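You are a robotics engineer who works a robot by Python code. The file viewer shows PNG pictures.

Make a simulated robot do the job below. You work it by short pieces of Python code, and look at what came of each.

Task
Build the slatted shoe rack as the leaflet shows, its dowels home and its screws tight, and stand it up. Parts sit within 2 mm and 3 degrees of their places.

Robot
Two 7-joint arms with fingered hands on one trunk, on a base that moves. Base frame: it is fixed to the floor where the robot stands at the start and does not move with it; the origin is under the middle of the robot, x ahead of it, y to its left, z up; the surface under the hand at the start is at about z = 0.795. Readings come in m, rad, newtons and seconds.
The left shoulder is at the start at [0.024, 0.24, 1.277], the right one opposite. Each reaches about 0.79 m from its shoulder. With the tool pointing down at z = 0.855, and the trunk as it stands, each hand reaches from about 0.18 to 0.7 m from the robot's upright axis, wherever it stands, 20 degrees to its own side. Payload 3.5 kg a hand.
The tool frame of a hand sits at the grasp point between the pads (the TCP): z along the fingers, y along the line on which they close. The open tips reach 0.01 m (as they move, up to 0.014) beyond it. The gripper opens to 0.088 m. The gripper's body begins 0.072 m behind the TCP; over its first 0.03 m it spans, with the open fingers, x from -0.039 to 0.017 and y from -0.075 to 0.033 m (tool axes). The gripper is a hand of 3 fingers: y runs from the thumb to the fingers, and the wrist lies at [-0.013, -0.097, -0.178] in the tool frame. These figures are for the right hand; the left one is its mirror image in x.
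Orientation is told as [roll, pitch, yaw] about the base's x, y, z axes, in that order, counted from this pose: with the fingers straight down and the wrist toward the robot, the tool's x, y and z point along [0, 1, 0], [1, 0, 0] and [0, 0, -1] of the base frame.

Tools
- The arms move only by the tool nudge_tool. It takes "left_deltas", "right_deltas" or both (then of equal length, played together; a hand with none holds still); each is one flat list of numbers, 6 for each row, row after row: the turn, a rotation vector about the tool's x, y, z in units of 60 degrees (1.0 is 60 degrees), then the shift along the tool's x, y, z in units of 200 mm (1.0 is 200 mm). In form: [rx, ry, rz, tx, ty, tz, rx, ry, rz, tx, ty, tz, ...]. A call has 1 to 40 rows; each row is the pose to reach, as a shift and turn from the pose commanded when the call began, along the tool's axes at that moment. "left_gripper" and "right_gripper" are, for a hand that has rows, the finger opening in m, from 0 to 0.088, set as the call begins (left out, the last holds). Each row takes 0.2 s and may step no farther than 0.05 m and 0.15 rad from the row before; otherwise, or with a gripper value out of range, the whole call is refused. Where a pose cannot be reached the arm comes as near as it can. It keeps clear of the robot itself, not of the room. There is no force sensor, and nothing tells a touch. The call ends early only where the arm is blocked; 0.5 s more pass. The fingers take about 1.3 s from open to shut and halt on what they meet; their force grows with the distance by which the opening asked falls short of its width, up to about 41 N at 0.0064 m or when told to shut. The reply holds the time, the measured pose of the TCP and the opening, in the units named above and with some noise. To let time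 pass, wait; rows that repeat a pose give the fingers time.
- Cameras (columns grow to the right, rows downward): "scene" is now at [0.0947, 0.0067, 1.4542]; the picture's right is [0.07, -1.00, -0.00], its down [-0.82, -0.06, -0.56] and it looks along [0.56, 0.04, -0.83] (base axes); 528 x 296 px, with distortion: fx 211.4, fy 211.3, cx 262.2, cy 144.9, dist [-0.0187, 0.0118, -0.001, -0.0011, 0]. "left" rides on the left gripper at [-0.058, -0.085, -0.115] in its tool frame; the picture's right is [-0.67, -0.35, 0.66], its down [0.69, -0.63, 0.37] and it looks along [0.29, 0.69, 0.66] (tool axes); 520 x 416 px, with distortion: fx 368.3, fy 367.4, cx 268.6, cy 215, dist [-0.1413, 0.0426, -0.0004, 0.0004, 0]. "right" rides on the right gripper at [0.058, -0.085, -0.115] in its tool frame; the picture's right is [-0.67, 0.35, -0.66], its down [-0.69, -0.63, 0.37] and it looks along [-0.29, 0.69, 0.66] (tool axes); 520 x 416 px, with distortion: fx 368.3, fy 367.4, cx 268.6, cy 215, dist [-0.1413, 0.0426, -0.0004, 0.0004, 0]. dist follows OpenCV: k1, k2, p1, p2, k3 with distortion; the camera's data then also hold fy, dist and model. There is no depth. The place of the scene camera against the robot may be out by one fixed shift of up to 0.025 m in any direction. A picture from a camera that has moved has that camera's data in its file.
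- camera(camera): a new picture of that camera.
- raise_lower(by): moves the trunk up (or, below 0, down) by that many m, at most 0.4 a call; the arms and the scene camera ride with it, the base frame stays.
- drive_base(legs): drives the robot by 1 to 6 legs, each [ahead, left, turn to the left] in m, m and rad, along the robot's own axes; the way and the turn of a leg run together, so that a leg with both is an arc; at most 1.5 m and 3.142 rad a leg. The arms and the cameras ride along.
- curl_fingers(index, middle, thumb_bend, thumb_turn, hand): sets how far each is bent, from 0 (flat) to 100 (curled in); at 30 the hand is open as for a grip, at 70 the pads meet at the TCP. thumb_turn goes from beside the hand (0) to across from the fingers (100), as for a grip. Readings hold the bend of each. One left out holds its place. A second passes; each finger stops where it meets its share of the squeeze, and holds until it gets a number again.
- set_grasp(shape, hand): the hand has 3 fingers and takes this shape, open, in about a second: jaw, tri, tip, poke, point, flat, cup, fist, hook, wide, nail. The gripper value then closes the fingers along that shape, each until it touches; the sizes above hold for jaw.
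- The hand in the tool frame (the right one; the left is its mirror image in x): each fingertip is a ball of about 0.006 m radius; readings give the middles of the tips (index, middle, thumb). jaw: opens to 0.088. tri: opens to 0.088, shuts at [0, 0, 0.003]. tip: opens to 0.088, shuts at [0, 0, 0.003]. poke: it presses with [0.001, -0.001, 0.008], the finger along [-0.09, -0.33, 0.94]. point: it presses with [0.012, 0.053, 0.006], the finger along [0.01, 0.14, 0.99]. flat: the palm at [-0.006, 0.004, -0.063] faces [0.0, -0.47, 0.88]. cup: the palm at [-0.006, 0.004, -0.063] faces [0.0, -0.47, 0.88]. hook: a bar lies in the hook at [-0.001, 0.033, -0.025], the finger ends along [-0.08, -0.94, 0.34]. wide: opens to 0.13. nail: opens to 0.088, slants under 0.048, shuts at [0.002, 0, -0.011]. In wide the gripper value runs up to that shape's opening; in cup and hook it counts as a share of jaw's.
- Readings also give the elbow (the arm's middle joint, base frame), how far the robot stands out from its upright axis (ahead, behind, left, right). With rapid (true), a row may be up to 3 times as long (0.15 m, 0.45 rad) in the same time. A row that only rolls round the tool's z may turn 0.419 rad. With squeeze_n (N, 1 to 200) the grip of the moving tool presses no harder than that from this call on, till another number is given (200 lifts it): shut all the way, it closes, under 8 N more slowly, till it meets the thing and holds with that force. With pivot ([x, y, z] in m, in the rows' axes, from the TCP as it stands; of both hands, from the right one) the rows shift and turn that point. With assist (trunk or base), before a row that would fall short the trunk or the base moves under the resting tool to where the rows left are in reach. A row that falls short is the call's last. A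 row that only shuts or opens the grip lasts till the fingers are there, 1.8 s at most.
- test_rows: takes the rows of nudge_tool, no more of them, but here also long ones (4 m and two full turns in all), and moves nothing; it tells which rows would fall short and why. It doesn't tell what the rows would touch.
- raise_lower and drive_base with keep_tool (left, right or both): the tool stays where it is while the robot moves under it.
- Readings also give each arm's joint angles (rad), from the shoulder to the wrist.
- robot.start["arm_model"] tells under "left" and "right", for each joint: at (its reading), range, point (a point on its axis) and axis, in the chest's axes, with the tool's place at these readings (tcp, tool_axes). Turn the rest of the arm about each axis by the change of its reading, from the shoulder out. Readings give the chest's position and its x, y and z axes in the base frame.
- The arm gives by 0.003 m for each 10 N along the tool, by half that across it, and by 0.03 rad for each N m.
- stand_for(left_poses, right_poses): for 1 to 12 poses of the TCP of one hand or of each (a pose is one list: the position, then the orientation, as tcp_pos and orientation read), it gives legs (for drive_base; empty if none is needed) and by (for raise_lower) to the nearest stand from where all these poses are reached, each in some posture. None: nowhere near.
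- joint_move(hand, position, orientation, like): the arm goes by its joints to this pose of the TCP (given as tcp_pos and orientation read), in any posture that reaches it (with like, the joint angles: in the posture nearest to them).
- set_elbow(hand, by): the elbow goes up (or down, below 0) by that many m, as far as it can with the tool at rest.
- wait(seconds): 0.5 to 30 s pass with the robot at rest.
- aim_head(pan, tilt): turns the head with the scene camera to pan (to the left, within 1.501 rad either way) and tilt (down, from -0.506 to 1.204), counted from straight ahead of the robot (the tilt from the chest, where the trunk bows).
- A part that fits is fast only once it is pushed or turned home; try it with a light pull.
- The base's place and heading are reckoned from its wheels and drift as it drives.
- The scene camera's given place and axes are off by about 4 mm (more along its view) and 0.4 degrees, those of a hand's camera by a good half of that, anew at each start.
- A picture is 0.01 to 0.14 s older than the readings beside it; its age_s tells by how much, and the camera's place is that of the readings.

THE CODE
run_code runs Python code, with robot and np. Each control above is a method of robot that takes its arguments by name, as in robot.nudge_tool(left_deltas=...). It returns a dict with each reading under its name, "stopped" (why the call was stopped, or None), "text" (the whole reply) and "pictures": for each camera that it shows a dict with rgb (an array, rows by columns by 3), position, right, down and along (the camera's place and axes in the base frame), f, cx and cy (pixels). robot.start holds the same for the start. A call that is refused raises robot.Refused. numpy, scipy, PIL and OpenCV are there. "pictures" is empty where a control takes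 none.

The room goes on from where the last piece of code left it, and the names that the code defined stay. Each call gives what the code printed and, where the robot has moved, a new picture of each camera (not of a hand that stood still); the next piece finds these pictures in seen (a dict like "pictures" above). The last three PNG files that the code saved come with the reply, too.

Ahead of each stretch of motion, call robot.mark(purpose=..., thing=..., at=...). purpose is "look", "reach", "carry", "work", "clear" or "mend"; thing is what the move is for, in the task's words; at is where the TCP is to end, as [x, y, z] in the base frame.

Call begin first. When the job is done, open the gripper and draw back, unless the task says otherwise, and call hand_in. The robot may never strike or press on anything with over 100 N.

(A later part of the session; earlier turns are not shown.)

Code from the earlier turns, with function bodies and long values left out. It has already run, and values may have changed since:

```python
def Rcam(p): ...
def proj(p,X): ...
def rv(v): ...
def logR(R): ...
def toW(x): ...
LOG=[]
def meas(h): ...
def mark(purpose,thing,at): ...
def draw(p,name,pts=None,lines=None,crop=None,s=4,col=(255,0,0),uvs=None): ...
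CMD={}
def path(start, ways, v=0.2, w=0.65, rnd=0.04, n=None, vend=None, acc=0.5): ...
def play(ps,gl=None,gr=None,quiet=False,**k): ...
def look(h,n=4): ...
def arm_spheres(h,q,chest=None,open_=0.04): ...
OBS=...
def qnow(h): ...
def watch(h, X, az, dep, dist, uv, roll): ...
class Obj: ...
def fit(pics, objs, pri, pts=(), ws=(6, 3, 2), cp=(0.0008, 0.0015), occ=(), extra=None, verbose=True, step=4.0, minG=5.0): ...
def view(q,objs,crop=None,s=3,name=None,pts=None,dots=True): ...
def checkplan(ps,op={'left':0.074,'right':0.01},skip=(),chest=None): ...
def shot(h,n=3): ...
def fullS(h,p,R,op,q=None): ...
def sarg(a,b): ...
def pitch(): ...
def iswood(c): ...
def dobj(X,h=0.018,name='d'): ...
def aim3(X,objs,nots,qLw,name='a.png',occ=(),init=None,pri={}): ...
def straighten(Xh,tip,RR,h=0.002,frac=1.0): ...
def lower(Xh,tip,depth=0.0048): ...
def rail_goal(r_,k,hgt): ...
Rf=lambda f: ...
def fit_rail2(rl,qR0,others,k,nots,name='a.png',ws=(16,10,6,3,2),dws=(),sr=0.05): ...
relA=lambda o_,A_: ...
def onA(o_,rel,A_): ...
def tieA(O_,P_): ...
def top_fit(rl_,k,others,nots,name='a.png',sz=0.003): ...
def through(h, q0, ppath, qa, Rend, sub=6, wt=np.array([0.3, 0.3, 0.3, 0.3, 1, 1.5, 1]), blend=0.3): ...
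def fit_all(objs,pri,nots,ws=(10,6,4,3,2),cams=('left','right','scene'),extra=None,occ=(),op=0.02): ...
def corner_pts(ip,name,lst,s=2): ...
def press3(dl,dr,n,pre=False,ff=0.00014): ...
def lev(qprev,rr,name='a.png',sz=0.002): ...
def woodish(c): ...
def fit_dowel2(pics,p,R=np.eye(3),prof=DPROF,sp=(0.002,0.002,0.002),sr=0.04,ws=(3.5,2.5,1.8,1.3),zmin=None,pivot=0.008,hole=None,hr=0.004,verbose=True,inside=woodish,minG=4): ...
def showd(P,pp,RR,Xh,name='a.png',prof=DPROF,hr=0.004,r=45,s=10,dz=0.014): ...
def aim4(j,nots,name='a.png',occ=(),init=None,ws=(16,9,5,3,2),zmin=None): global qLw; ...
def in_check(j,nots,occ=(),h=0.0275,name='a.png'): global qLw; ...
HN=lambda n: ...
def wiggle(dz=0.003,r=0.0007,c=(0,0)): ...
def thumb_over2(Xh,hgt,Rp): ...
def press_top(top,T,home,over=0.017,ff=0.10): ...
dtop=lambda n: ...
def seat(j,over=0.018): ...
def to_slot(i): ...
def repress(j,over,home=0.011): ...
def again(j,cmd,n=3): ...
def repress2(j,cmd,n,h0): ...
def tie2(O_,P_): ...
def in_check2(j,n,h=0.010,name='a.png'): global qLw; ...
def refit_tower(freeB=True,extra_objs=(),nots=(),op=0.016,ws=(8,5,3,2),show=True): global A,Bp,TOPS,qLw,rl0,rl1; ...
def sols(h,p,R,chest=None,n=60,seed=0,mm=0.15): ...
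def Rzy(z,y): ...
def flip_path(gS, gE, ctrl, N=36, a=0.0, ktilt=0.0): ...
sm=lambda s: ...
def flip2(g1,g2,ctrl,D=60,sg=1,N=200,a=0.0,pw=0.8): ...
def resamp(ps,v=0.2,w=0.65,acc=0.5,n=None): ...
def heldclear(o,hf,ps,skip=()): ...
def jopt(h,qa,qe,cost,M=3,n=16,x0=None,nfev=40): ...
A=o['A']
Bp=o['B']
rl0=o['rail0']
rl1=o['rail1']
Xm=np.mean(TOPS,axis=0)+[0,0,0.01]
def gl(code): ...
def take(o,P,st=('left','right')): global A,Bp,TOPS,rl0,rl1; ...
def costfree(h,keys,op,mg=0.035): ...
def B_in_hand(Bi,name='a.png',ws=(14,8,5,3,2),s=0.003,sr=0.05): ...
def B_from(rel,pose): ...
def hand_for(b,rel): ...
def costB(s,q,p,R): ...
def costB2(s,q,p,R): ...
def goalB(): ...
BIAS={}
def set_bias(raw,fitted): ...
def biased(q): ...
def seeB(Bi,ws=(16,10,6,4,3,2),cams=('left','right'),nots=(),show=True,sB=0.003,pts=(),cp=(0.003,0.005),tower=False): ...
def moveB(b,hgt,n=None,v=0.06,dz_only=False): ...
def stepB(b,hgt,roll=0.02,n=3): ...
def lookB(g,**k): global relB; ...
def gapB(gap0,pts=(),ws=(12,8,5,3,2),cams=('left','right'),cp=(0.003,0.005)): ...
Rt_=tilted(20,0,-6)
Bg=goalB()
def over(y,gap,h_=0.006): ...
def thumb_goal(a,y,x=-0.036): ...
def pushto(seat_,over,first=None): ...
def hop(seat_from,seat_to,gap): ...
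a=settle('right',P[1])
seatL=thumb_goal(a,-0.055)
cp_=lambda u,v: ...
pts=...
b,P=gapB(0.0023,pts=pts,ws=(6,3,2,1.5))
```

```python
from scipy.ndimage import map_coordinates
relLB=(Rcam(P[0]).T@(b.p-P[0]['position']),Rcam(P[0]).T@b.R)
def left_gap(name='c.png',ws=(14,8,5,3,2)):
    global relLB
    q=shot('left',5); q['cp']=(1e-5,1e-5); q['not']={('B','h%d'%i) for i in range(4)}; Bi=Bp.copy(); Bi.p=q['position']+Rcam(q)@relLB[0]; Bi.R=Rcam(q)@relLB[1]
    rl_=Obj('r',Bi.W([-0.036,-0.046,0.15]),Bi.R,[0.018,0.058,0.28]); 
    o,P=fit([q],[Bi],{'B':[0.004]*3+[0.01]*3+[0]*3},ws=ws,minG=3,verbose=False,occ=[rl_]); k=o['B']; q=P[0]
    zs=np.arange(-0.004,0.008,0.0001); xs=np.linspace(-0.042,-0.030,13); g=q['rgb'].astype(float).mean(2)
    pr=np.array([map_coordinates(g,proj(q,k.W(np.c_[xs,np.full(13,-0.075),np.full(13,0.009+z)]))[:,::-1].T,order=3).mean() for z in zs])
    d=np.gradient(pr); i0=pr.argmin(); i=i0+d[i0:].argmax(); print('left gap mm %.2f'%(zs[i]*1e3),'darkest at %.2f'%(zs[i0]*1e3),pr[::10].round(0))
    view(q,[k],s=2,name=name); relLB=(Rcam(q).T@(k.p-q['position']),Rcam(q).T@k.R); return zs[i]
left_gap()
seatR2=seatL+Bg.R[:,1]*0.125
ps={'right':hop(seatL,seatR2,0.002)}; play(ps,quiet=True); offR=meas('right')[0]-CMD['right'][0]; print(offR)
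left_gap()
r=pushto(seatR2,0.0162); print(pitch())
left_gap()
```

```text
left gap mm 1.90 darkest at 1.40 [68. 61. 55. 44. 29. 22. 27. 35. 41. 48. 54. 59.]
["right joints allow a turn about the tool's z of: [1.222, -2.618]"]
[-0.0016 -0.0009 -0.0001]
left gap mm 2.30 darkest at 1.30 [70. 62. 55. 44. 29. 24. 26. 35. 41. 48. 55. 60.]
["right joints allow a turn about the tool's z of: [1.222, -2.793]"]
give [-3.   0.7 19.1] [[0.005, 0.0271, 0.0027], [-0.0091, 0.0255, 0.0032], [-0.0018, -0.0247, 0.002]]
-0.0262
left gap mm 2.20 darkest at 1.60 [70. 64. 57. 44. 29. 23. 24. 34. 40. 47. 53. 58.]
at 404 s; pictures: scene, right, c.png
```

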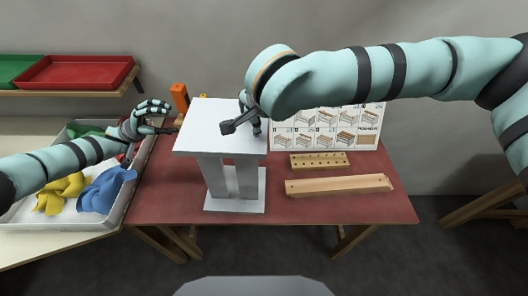

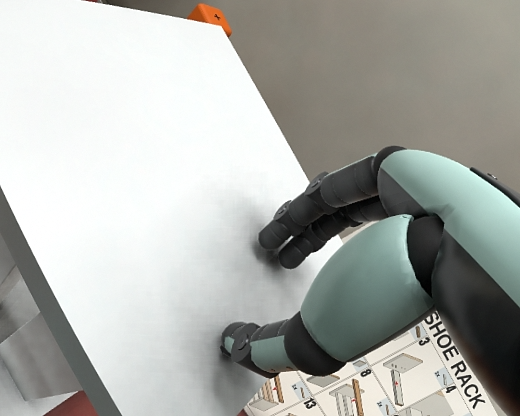

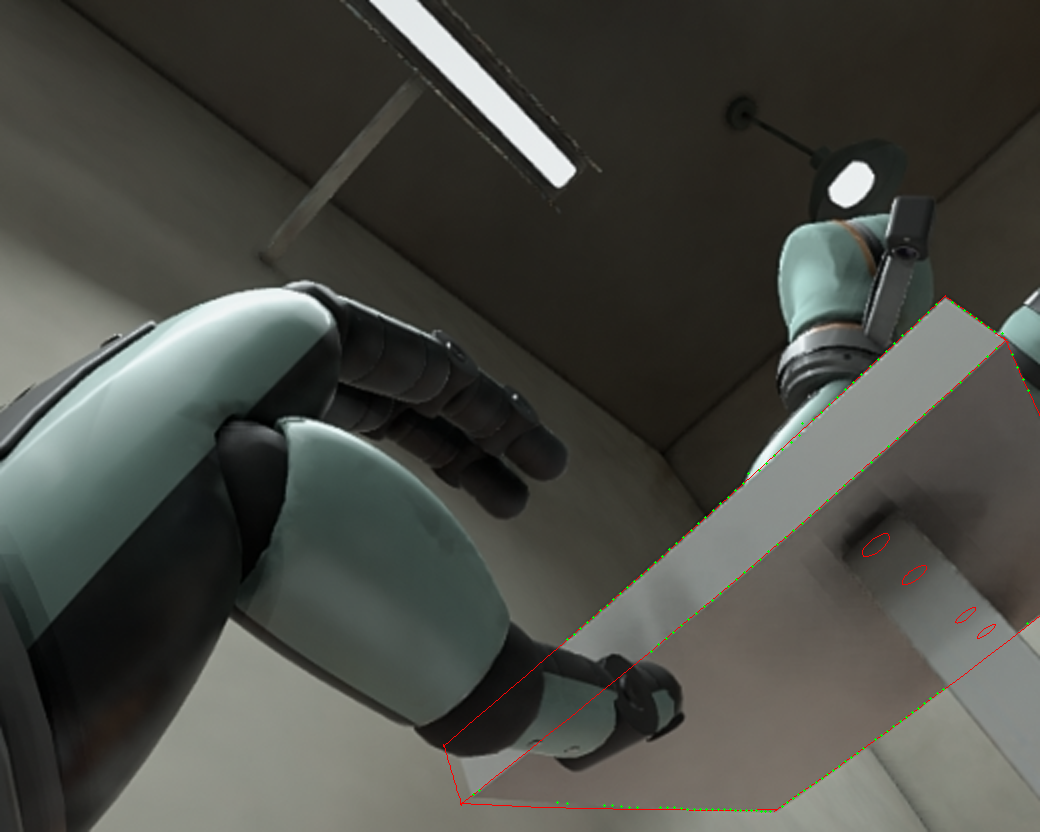

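```python
print(meas('right')[0])
def gap2(gl_,ws=(6,3,2,1.5)):
    q=look('left',1); k=Bp.copy(); k.p=q['position']+Rcam(q)@relLB[0]; k.R=Rcam(q)@relLB[1]
    pts=[(0,(lambda o,c=c:o['B'].W(c)),proj(q,k.W(c))[0]) for c in((-0.085,-0.095,-0.009),(-0.085,-0.095,0.009),(0.085,-0.095,0.009),(0.085,0.095,0.009))]
    pts+=[(0,(lambda o,z=z:o['rail0'].W([-0.029,0.14,z])),proj(q,k.W([-0.036-z,-0.075,0.009+gl_]))[0]) for z in(-0.009,0.009)]
    return gapB(gl_,pts=pts,ws=ws)
b,P=gap2(0.0022)
```

```text
[0.5053 0.2808 1.1236]
gaps [array([ 0.3, -0. ,  1.6]), array([ 0.2, -0. ,  1.4]), array([ 0.1, -0.1,  1.2]), array([-0.1, -0.1,  1. ])] rot [ 4.5 -0.2 -2.6] {'left': array([ 1.1, -6.3, -0.3]), 'right': array([ 1.2,  4.6, -0.5])}
at 404 s; pictures: a.png, b.png
```

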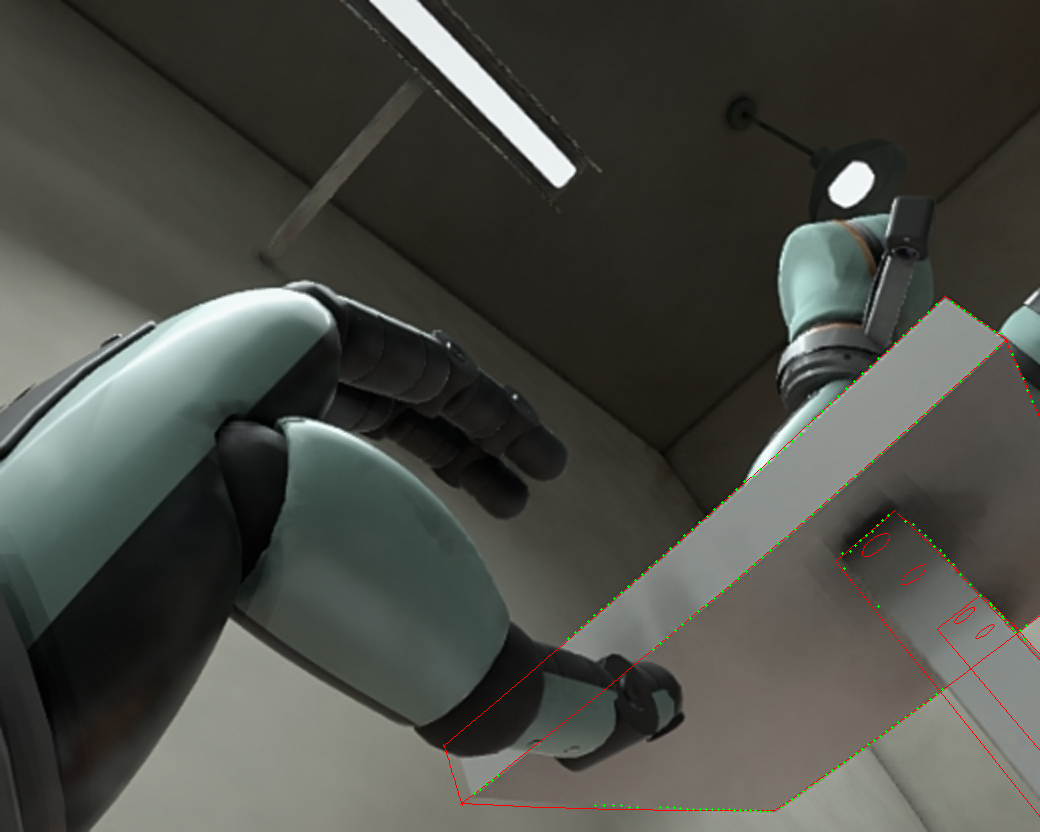

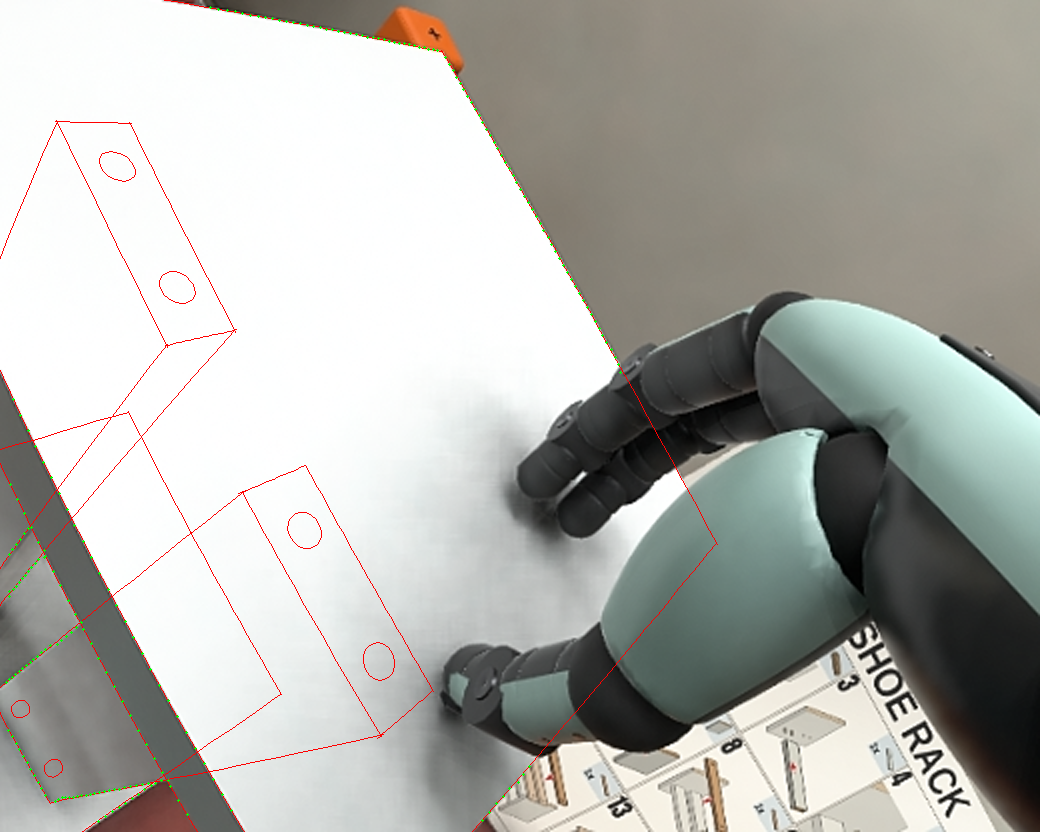

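```python
seatL2=seatL+Bg.R[:,1]*(-0.013)
print(sarg(fullS('right',seatL2,Rt_,0.04),fullS('left',*CMD['left'],0.05)))
ps={'right':hop(seatR2,seatL2,0.002)}; play(ps,quiet=True); offR=meas('right')[0]-CMD['right'][0]; print(offR)
r=pushto(seatL2,0.0163); print(pitch(),meas('right')[0])
gl_=left_gap()
```

```text
(np.float64(0.0112), 2, 10)
["right joints allow a turn about the tool's z of: [1.047, -2.443]"]
[-0.0016 -0.0008  0.0009]
["right joints allow a turn about the tool's z of: [1.047, -2.269]"]
give [-3.9 -0.5 17.2] [[0.005, 0.0271, 0.0027], [-0.0091, 0.0255, 0.0032], [-0.0003, -0.0243, 0.0029]]
-0.0262 [0.5115 0.4175 1.1224]
left gap mm 4.80 darkest at 1.00 [69. 61. 52. 40. 30. 25. 29. 36. 41. 48. 54. 59.]
at 409 s; pictures: scene, right, c.png
```

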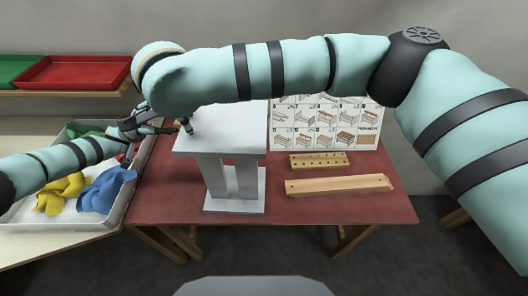

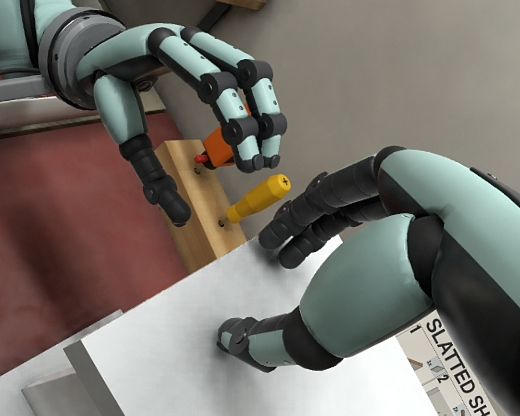

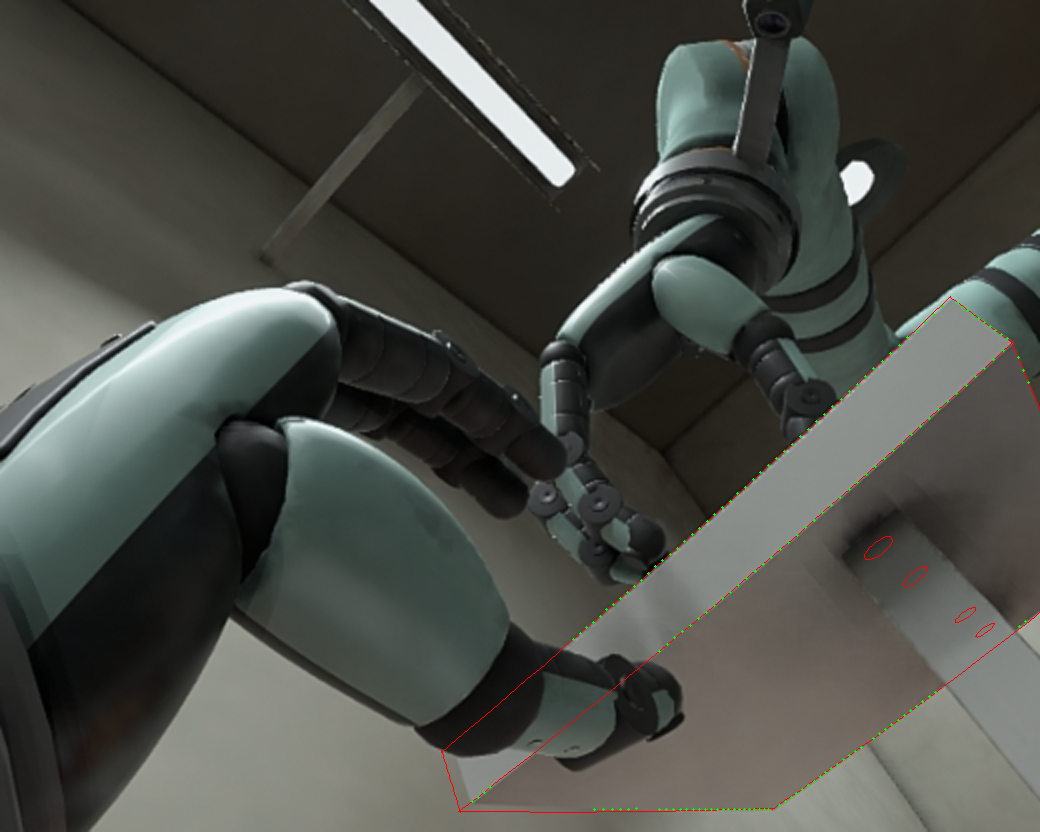

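```python
r=pushto(seatL2,0.0182); print(pitch(),meas('right')[0])
gl_=left_gap(); q=shot('left',6); k=Bp.copy(); k.p=q['position']+Rcam(q)@relLB[0]; k.R=Rcam(q)@relLB[1]
ls=[k.W(np.c_[np.linspace(-0.05,-0.022,5),np.full(5,-0.075),np.full(5,0.009+z)]) for z in(0,)]
q2=dict(q); q2['rgb']=np.clip(q['rgb'].astype(float)*2.2,0,255).astype(np.uint8); draw(q2,'a.png',lines=ls,crop=(405,240,475,310),s=13); draw(q2,'b.png',crop=(405,240,475,310),s=13)
```

```text
["right joints allow a turn about the tool's z of: [1.047, -2.269]"]
give [-4.   0.7 18.9] [[0.005, 0.0271, 0.0027], [-0.0091, 0.0255, 0.0032], [-0.0005, -0.0259, 0.003]]
-0.0266 [0.5116 0.4187 1.1222]
left gap mm 4.60 darkest at 0.90 [69. 62. 53. 42. 33. 24. 30. 36. 40. 48. 55. 59.]
at 409 s; pictures: scene, c.png, a.png, b.png
```

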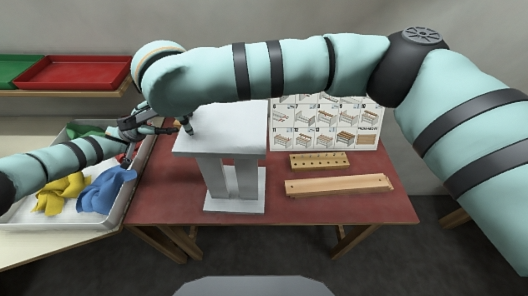

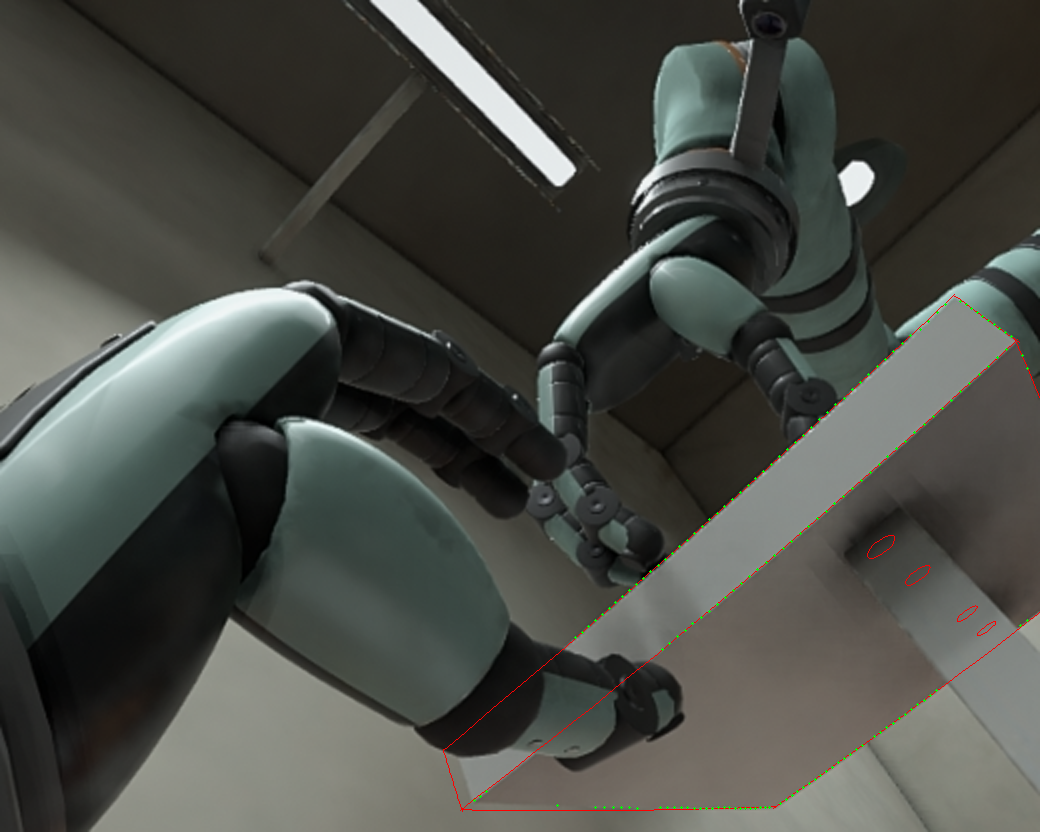

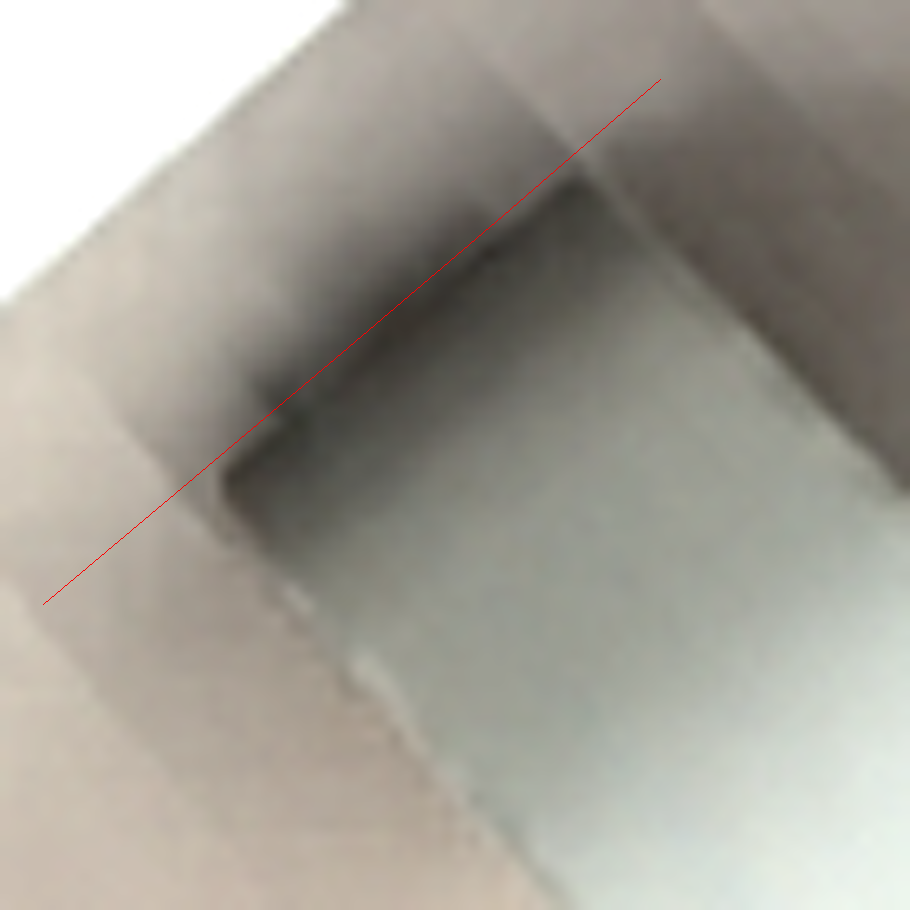

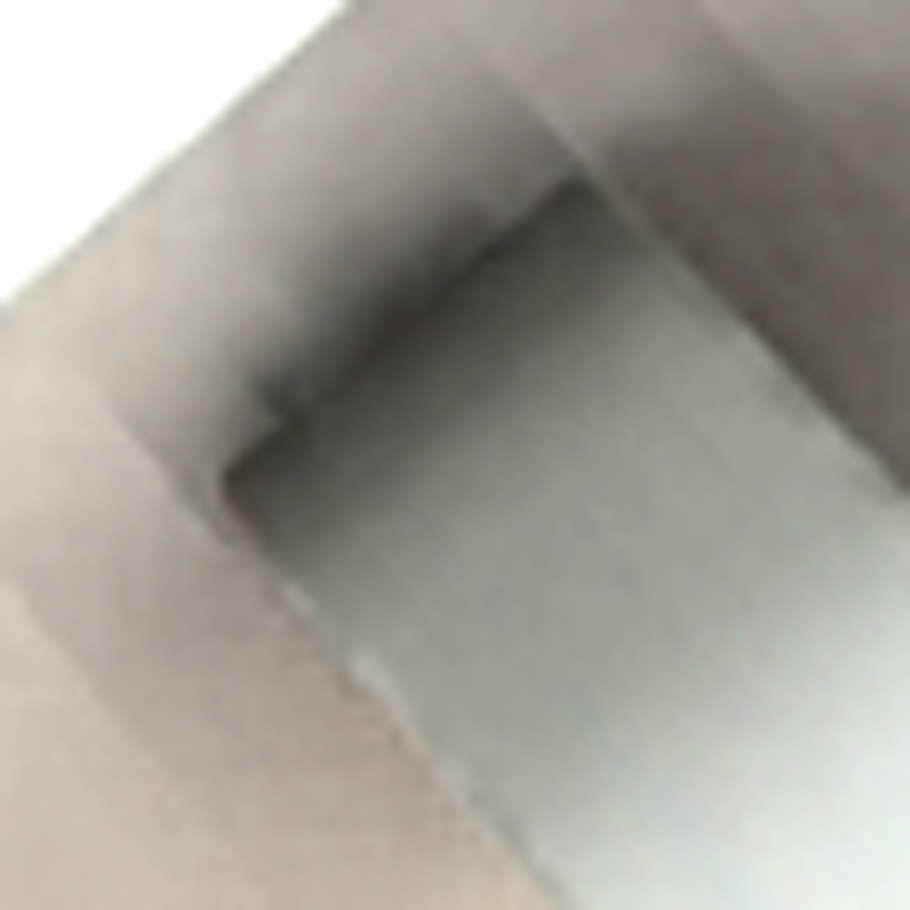

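```python
def joint_pic(name):
    left_gap(name='c.png'); q=shot('left',6); k=Bp.copy(); k.p=q['position']+Rcam(q)@relLB[0]; k.R=Rcam(q)@relLB[1]
    ls=[k.W(np.c_[np.linspace(-0.05,-0.022,5),np.full(5,-0.075),np.full(5,0.009+z)]) for z in(0,)]
    q2=dict(q); q2['rgb']=np.clip(q['rgb'].astype(float)*2.2,0,255).astype(np.uint8); draw(q2,name,lines=ls,crop=(405,240,475,310),s=13)
    print('B tilt in left camera',(logR(k.R@Bg.R.T)*1e3).round(1))
joint_pic('a.png')
ps={'right':hop(seatL2,seatR2,0.001)}; play(ps,quiet=True); offR=meas('right')[0]-CMD['right'][0]; print(offR)
r=pushto(seatR2,0.0172); print(pitch(),meas('right')[0])
joint_pic('b.png')
```

```text
left gap mm 4.50 darkest at 0.90 [69. 62. 53. 42. 33. 24. 30. 35. 40. 48. 54. 58.]
B tilt in left camera [ -7.   -8.4 -13.3]
["right joints allow a turn about the tool's z of: [1.222, -2.618]"]
[-0.0012 -0.0026 -0.    ]
["right joints allow a turn about the tool's z of: [1.222, -2.793]"]
give [-3.7  1.  18.4] [[0.005, 0.0271, 0.0027], [-0.0091, 0.0255, 0.0032], [-0.0018, -0.0252, 0.0014]]
-0.0262 [0.5051 0.2794 1.122 ]
left gap mm 4.80 darkest at 1.10 [66. 60. 50. 38. 27. 24. 28. 33. 38. 44. 51. 55.]
B tilt in left camera [  4.2  -7.8 -13.7]
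at 414 s; pictures: scene, right, a.png, c.png, b.png
```

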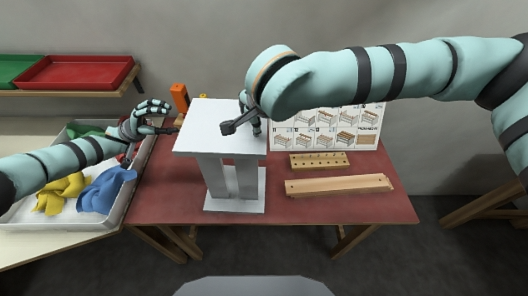

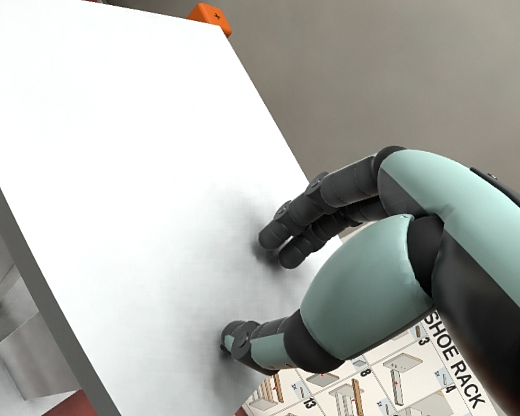

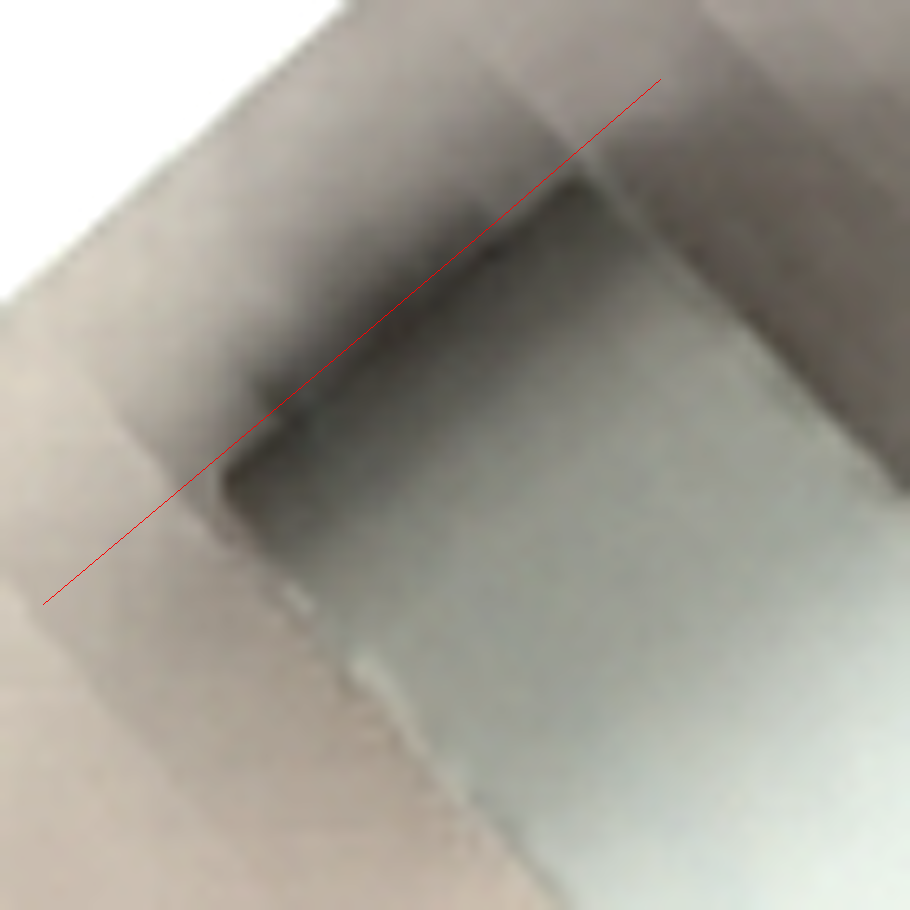

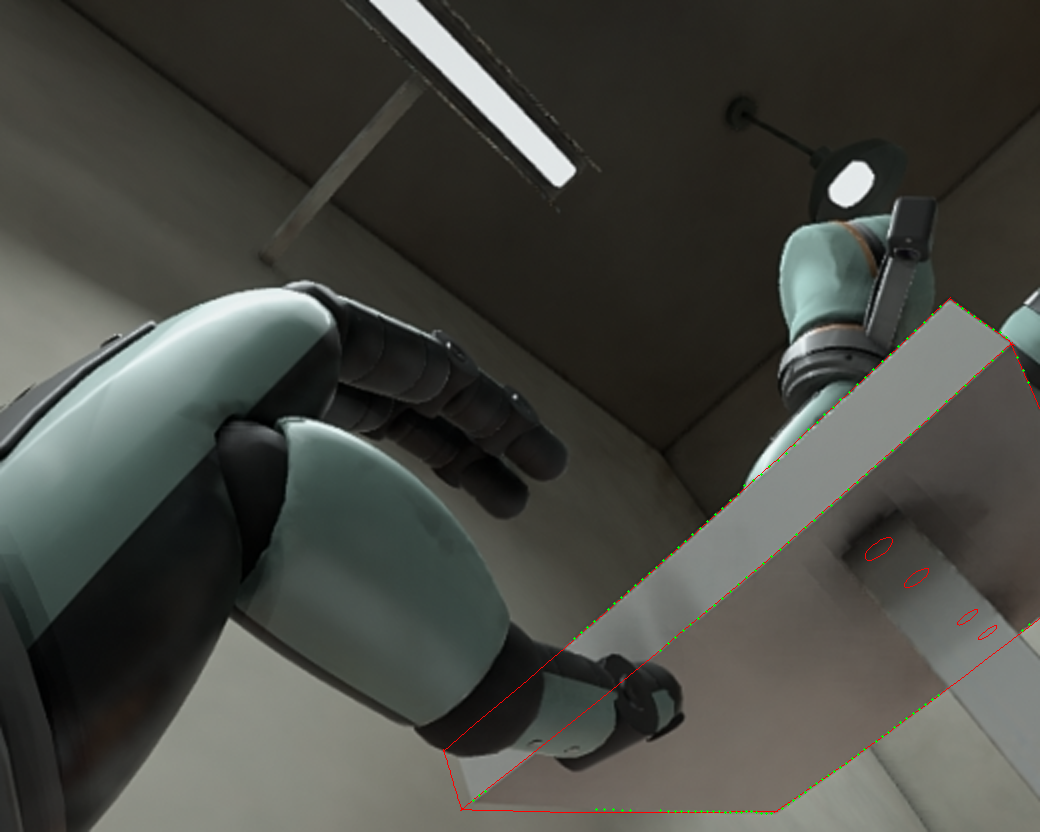

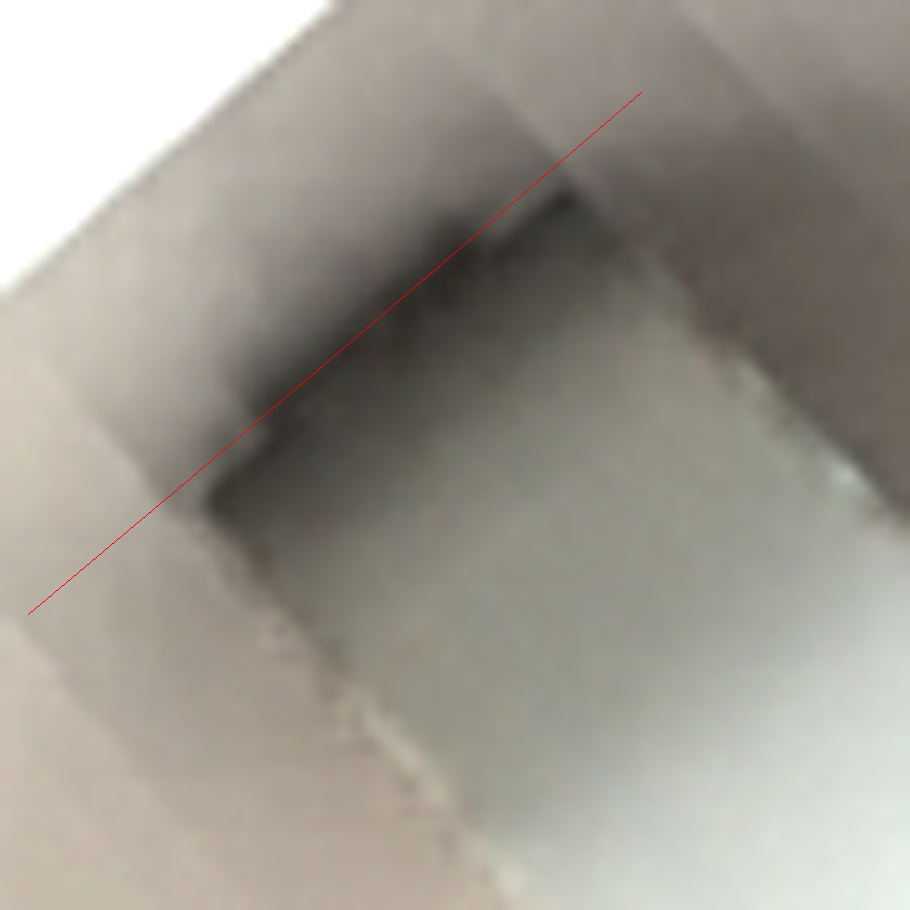

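```python
seatL3=seatL+Bg.R[:,1]*(-0.003)
ps={'right':hop(seatR2,seatL3,0.001)}; play(ps,quiet=True); offR=meas('right')[0]-CMD['right'][0]; print(offR)
r=pushto(seatL3,0.0186); print(pitch(),meas('right')[0])
joint_pic('b.png')
```

```text
["right joints allow a turn about the tool's z of: [1.047, -2.443]"]
[-0.0013 -0.0029  0.0006]
["right joints allow a turn about the tool's z of: [1.047, -2.443]"]
give [-5.   0.5 20.4] [[0.005, 0.0271, 0.0027], [-0.0091, 0.0255, 0.0032], [-0.0011, -0.0235, 0.002]]
-0.0259 [0.5106 0.4065 1.1231]
left gap mm 5.00 darkest at 0.70 [69. 61. 53. 43. 35. 26. 31. 37. 41. 49. 55. 59.]
B tilt in left camera [ -0.9  -6.3 -12.6]
at 417 s; pictures: scene, right, left, c.png, b.png
```

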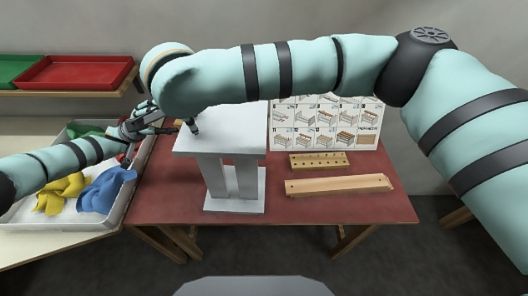

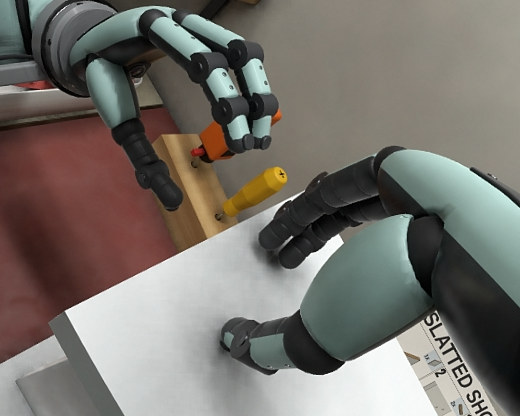

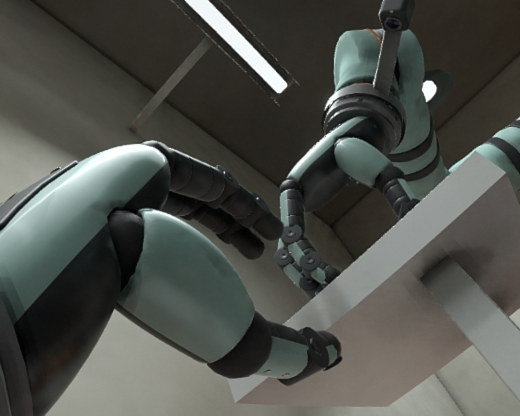

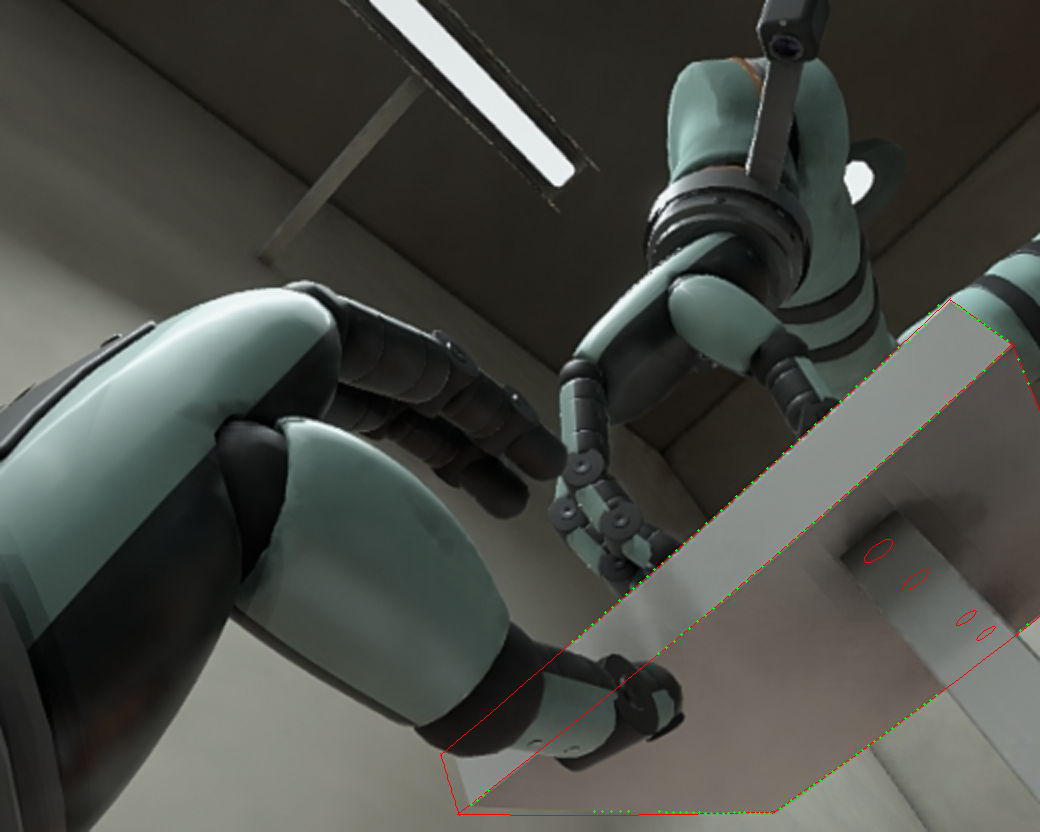

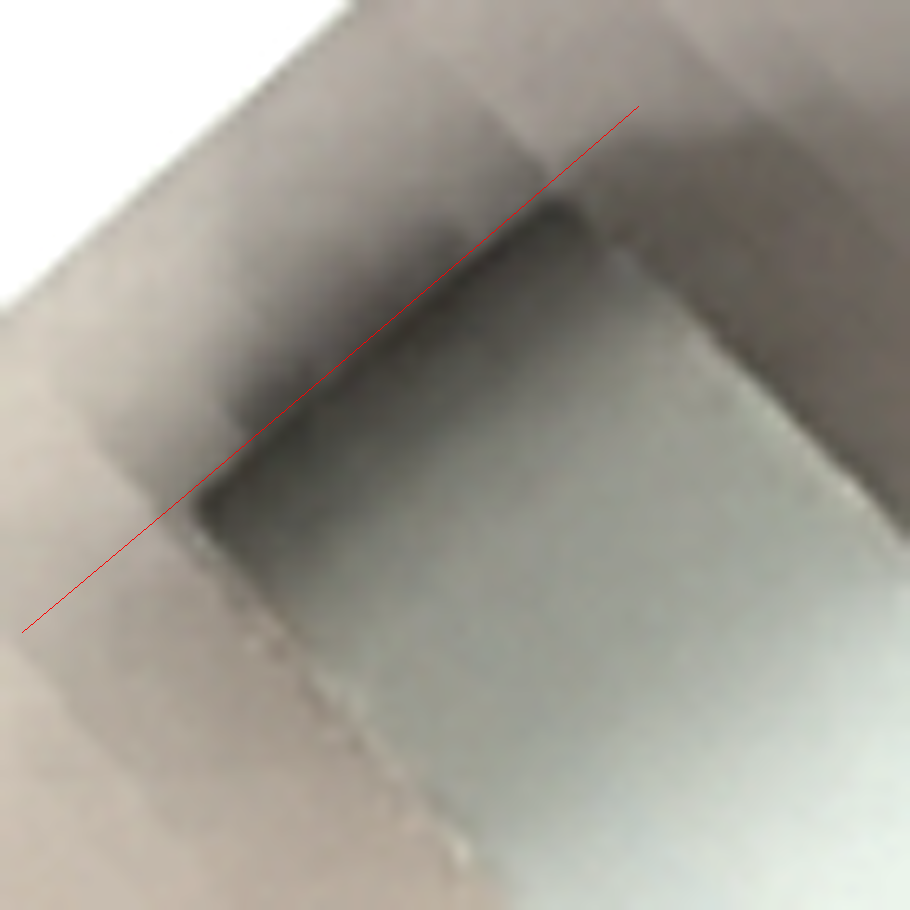

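```python
Bp=goalB(); OBS['B']=Bp.box()
pRw,RRw=watch('right',Xm-[0,0,0.01],55,-4,0.37,(250,70),15); print(pRw,RRw[:,2])
R0=CMD['right'][1]; u1=(seatL3+[0.0008,0,-0.006],R0); u2=(seatL3+[0,0,0.006],R0)
ps={'right':[u1,u2]+path(u2,[(seatL3+[-0.003,-0.025,0.03],R0),(np.array([0.46,0.21,1.155]),rv(0.3*logR(RRw@R0.T))@R0),(pRw,RRw)],v=0.22,rnd=0.05,acc=0.3)}
checkplan(ps,op={'left':0.05,'right':0.04})
mark('clear','second side',pRw); play(ps)
BIAS.clear()
qs=[shot('left',4),shot('right',5),look('scene',4)]
qs[2]['cam']='scene'; qs[2]['cp']=(0.008,0.01); qs[2]['S']=np.concatenate([arm_spheres(h_,qnow(h_),open_=0.04) for h_ in('left','right')])
view(qs[1],[A,rl0,rl1,Bp],s=2,name='a.png',dots=False); draw(qs[1],'b.png',crop=(150,10,370,150),s=8)
```

```text
[0.3911 0.1232 1.007 ] [ 0.139   0.5881 -0.7968]
right ik err 0.0002 max dq [0.77 0.37 0.71 0.19 0.26 0.3  0.55] end [-0.18  0.74 -0.17  2.25  1.71 -0.88 -0.3 ] [(-7, 'B'), (5, 'B'), (15, 'B'), (29, 'B'), (30, 'B'), (30, 'B'), (32, 'B'), (34, 'B'), (38, 'B'), (56, 'B'), (80, 'B'), (88, 'tr'), (88, 'tr')]
every row is in reach
STOPPED: stopped in row 1 (right hand): the arm was blocked; the commanded pose is now the measured one
right n 13 at [0.5184 0.4091 1.1235] err mm [127.3 285.9 116.5] rot [-0.564  0.246 -0.513] grip 0.0514 q [ 1.65  0.3  -1.31  1.66  1.41 -1.68  1.91]
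["right joints allow a turn about the tool's z of: [1.047, -2.269]", 'stopped in row 1 (right hand): the arm was blocked; the commanded pose is now the measured one']
at 418 s; pictures: scene, right, left, a.png, b.png
```

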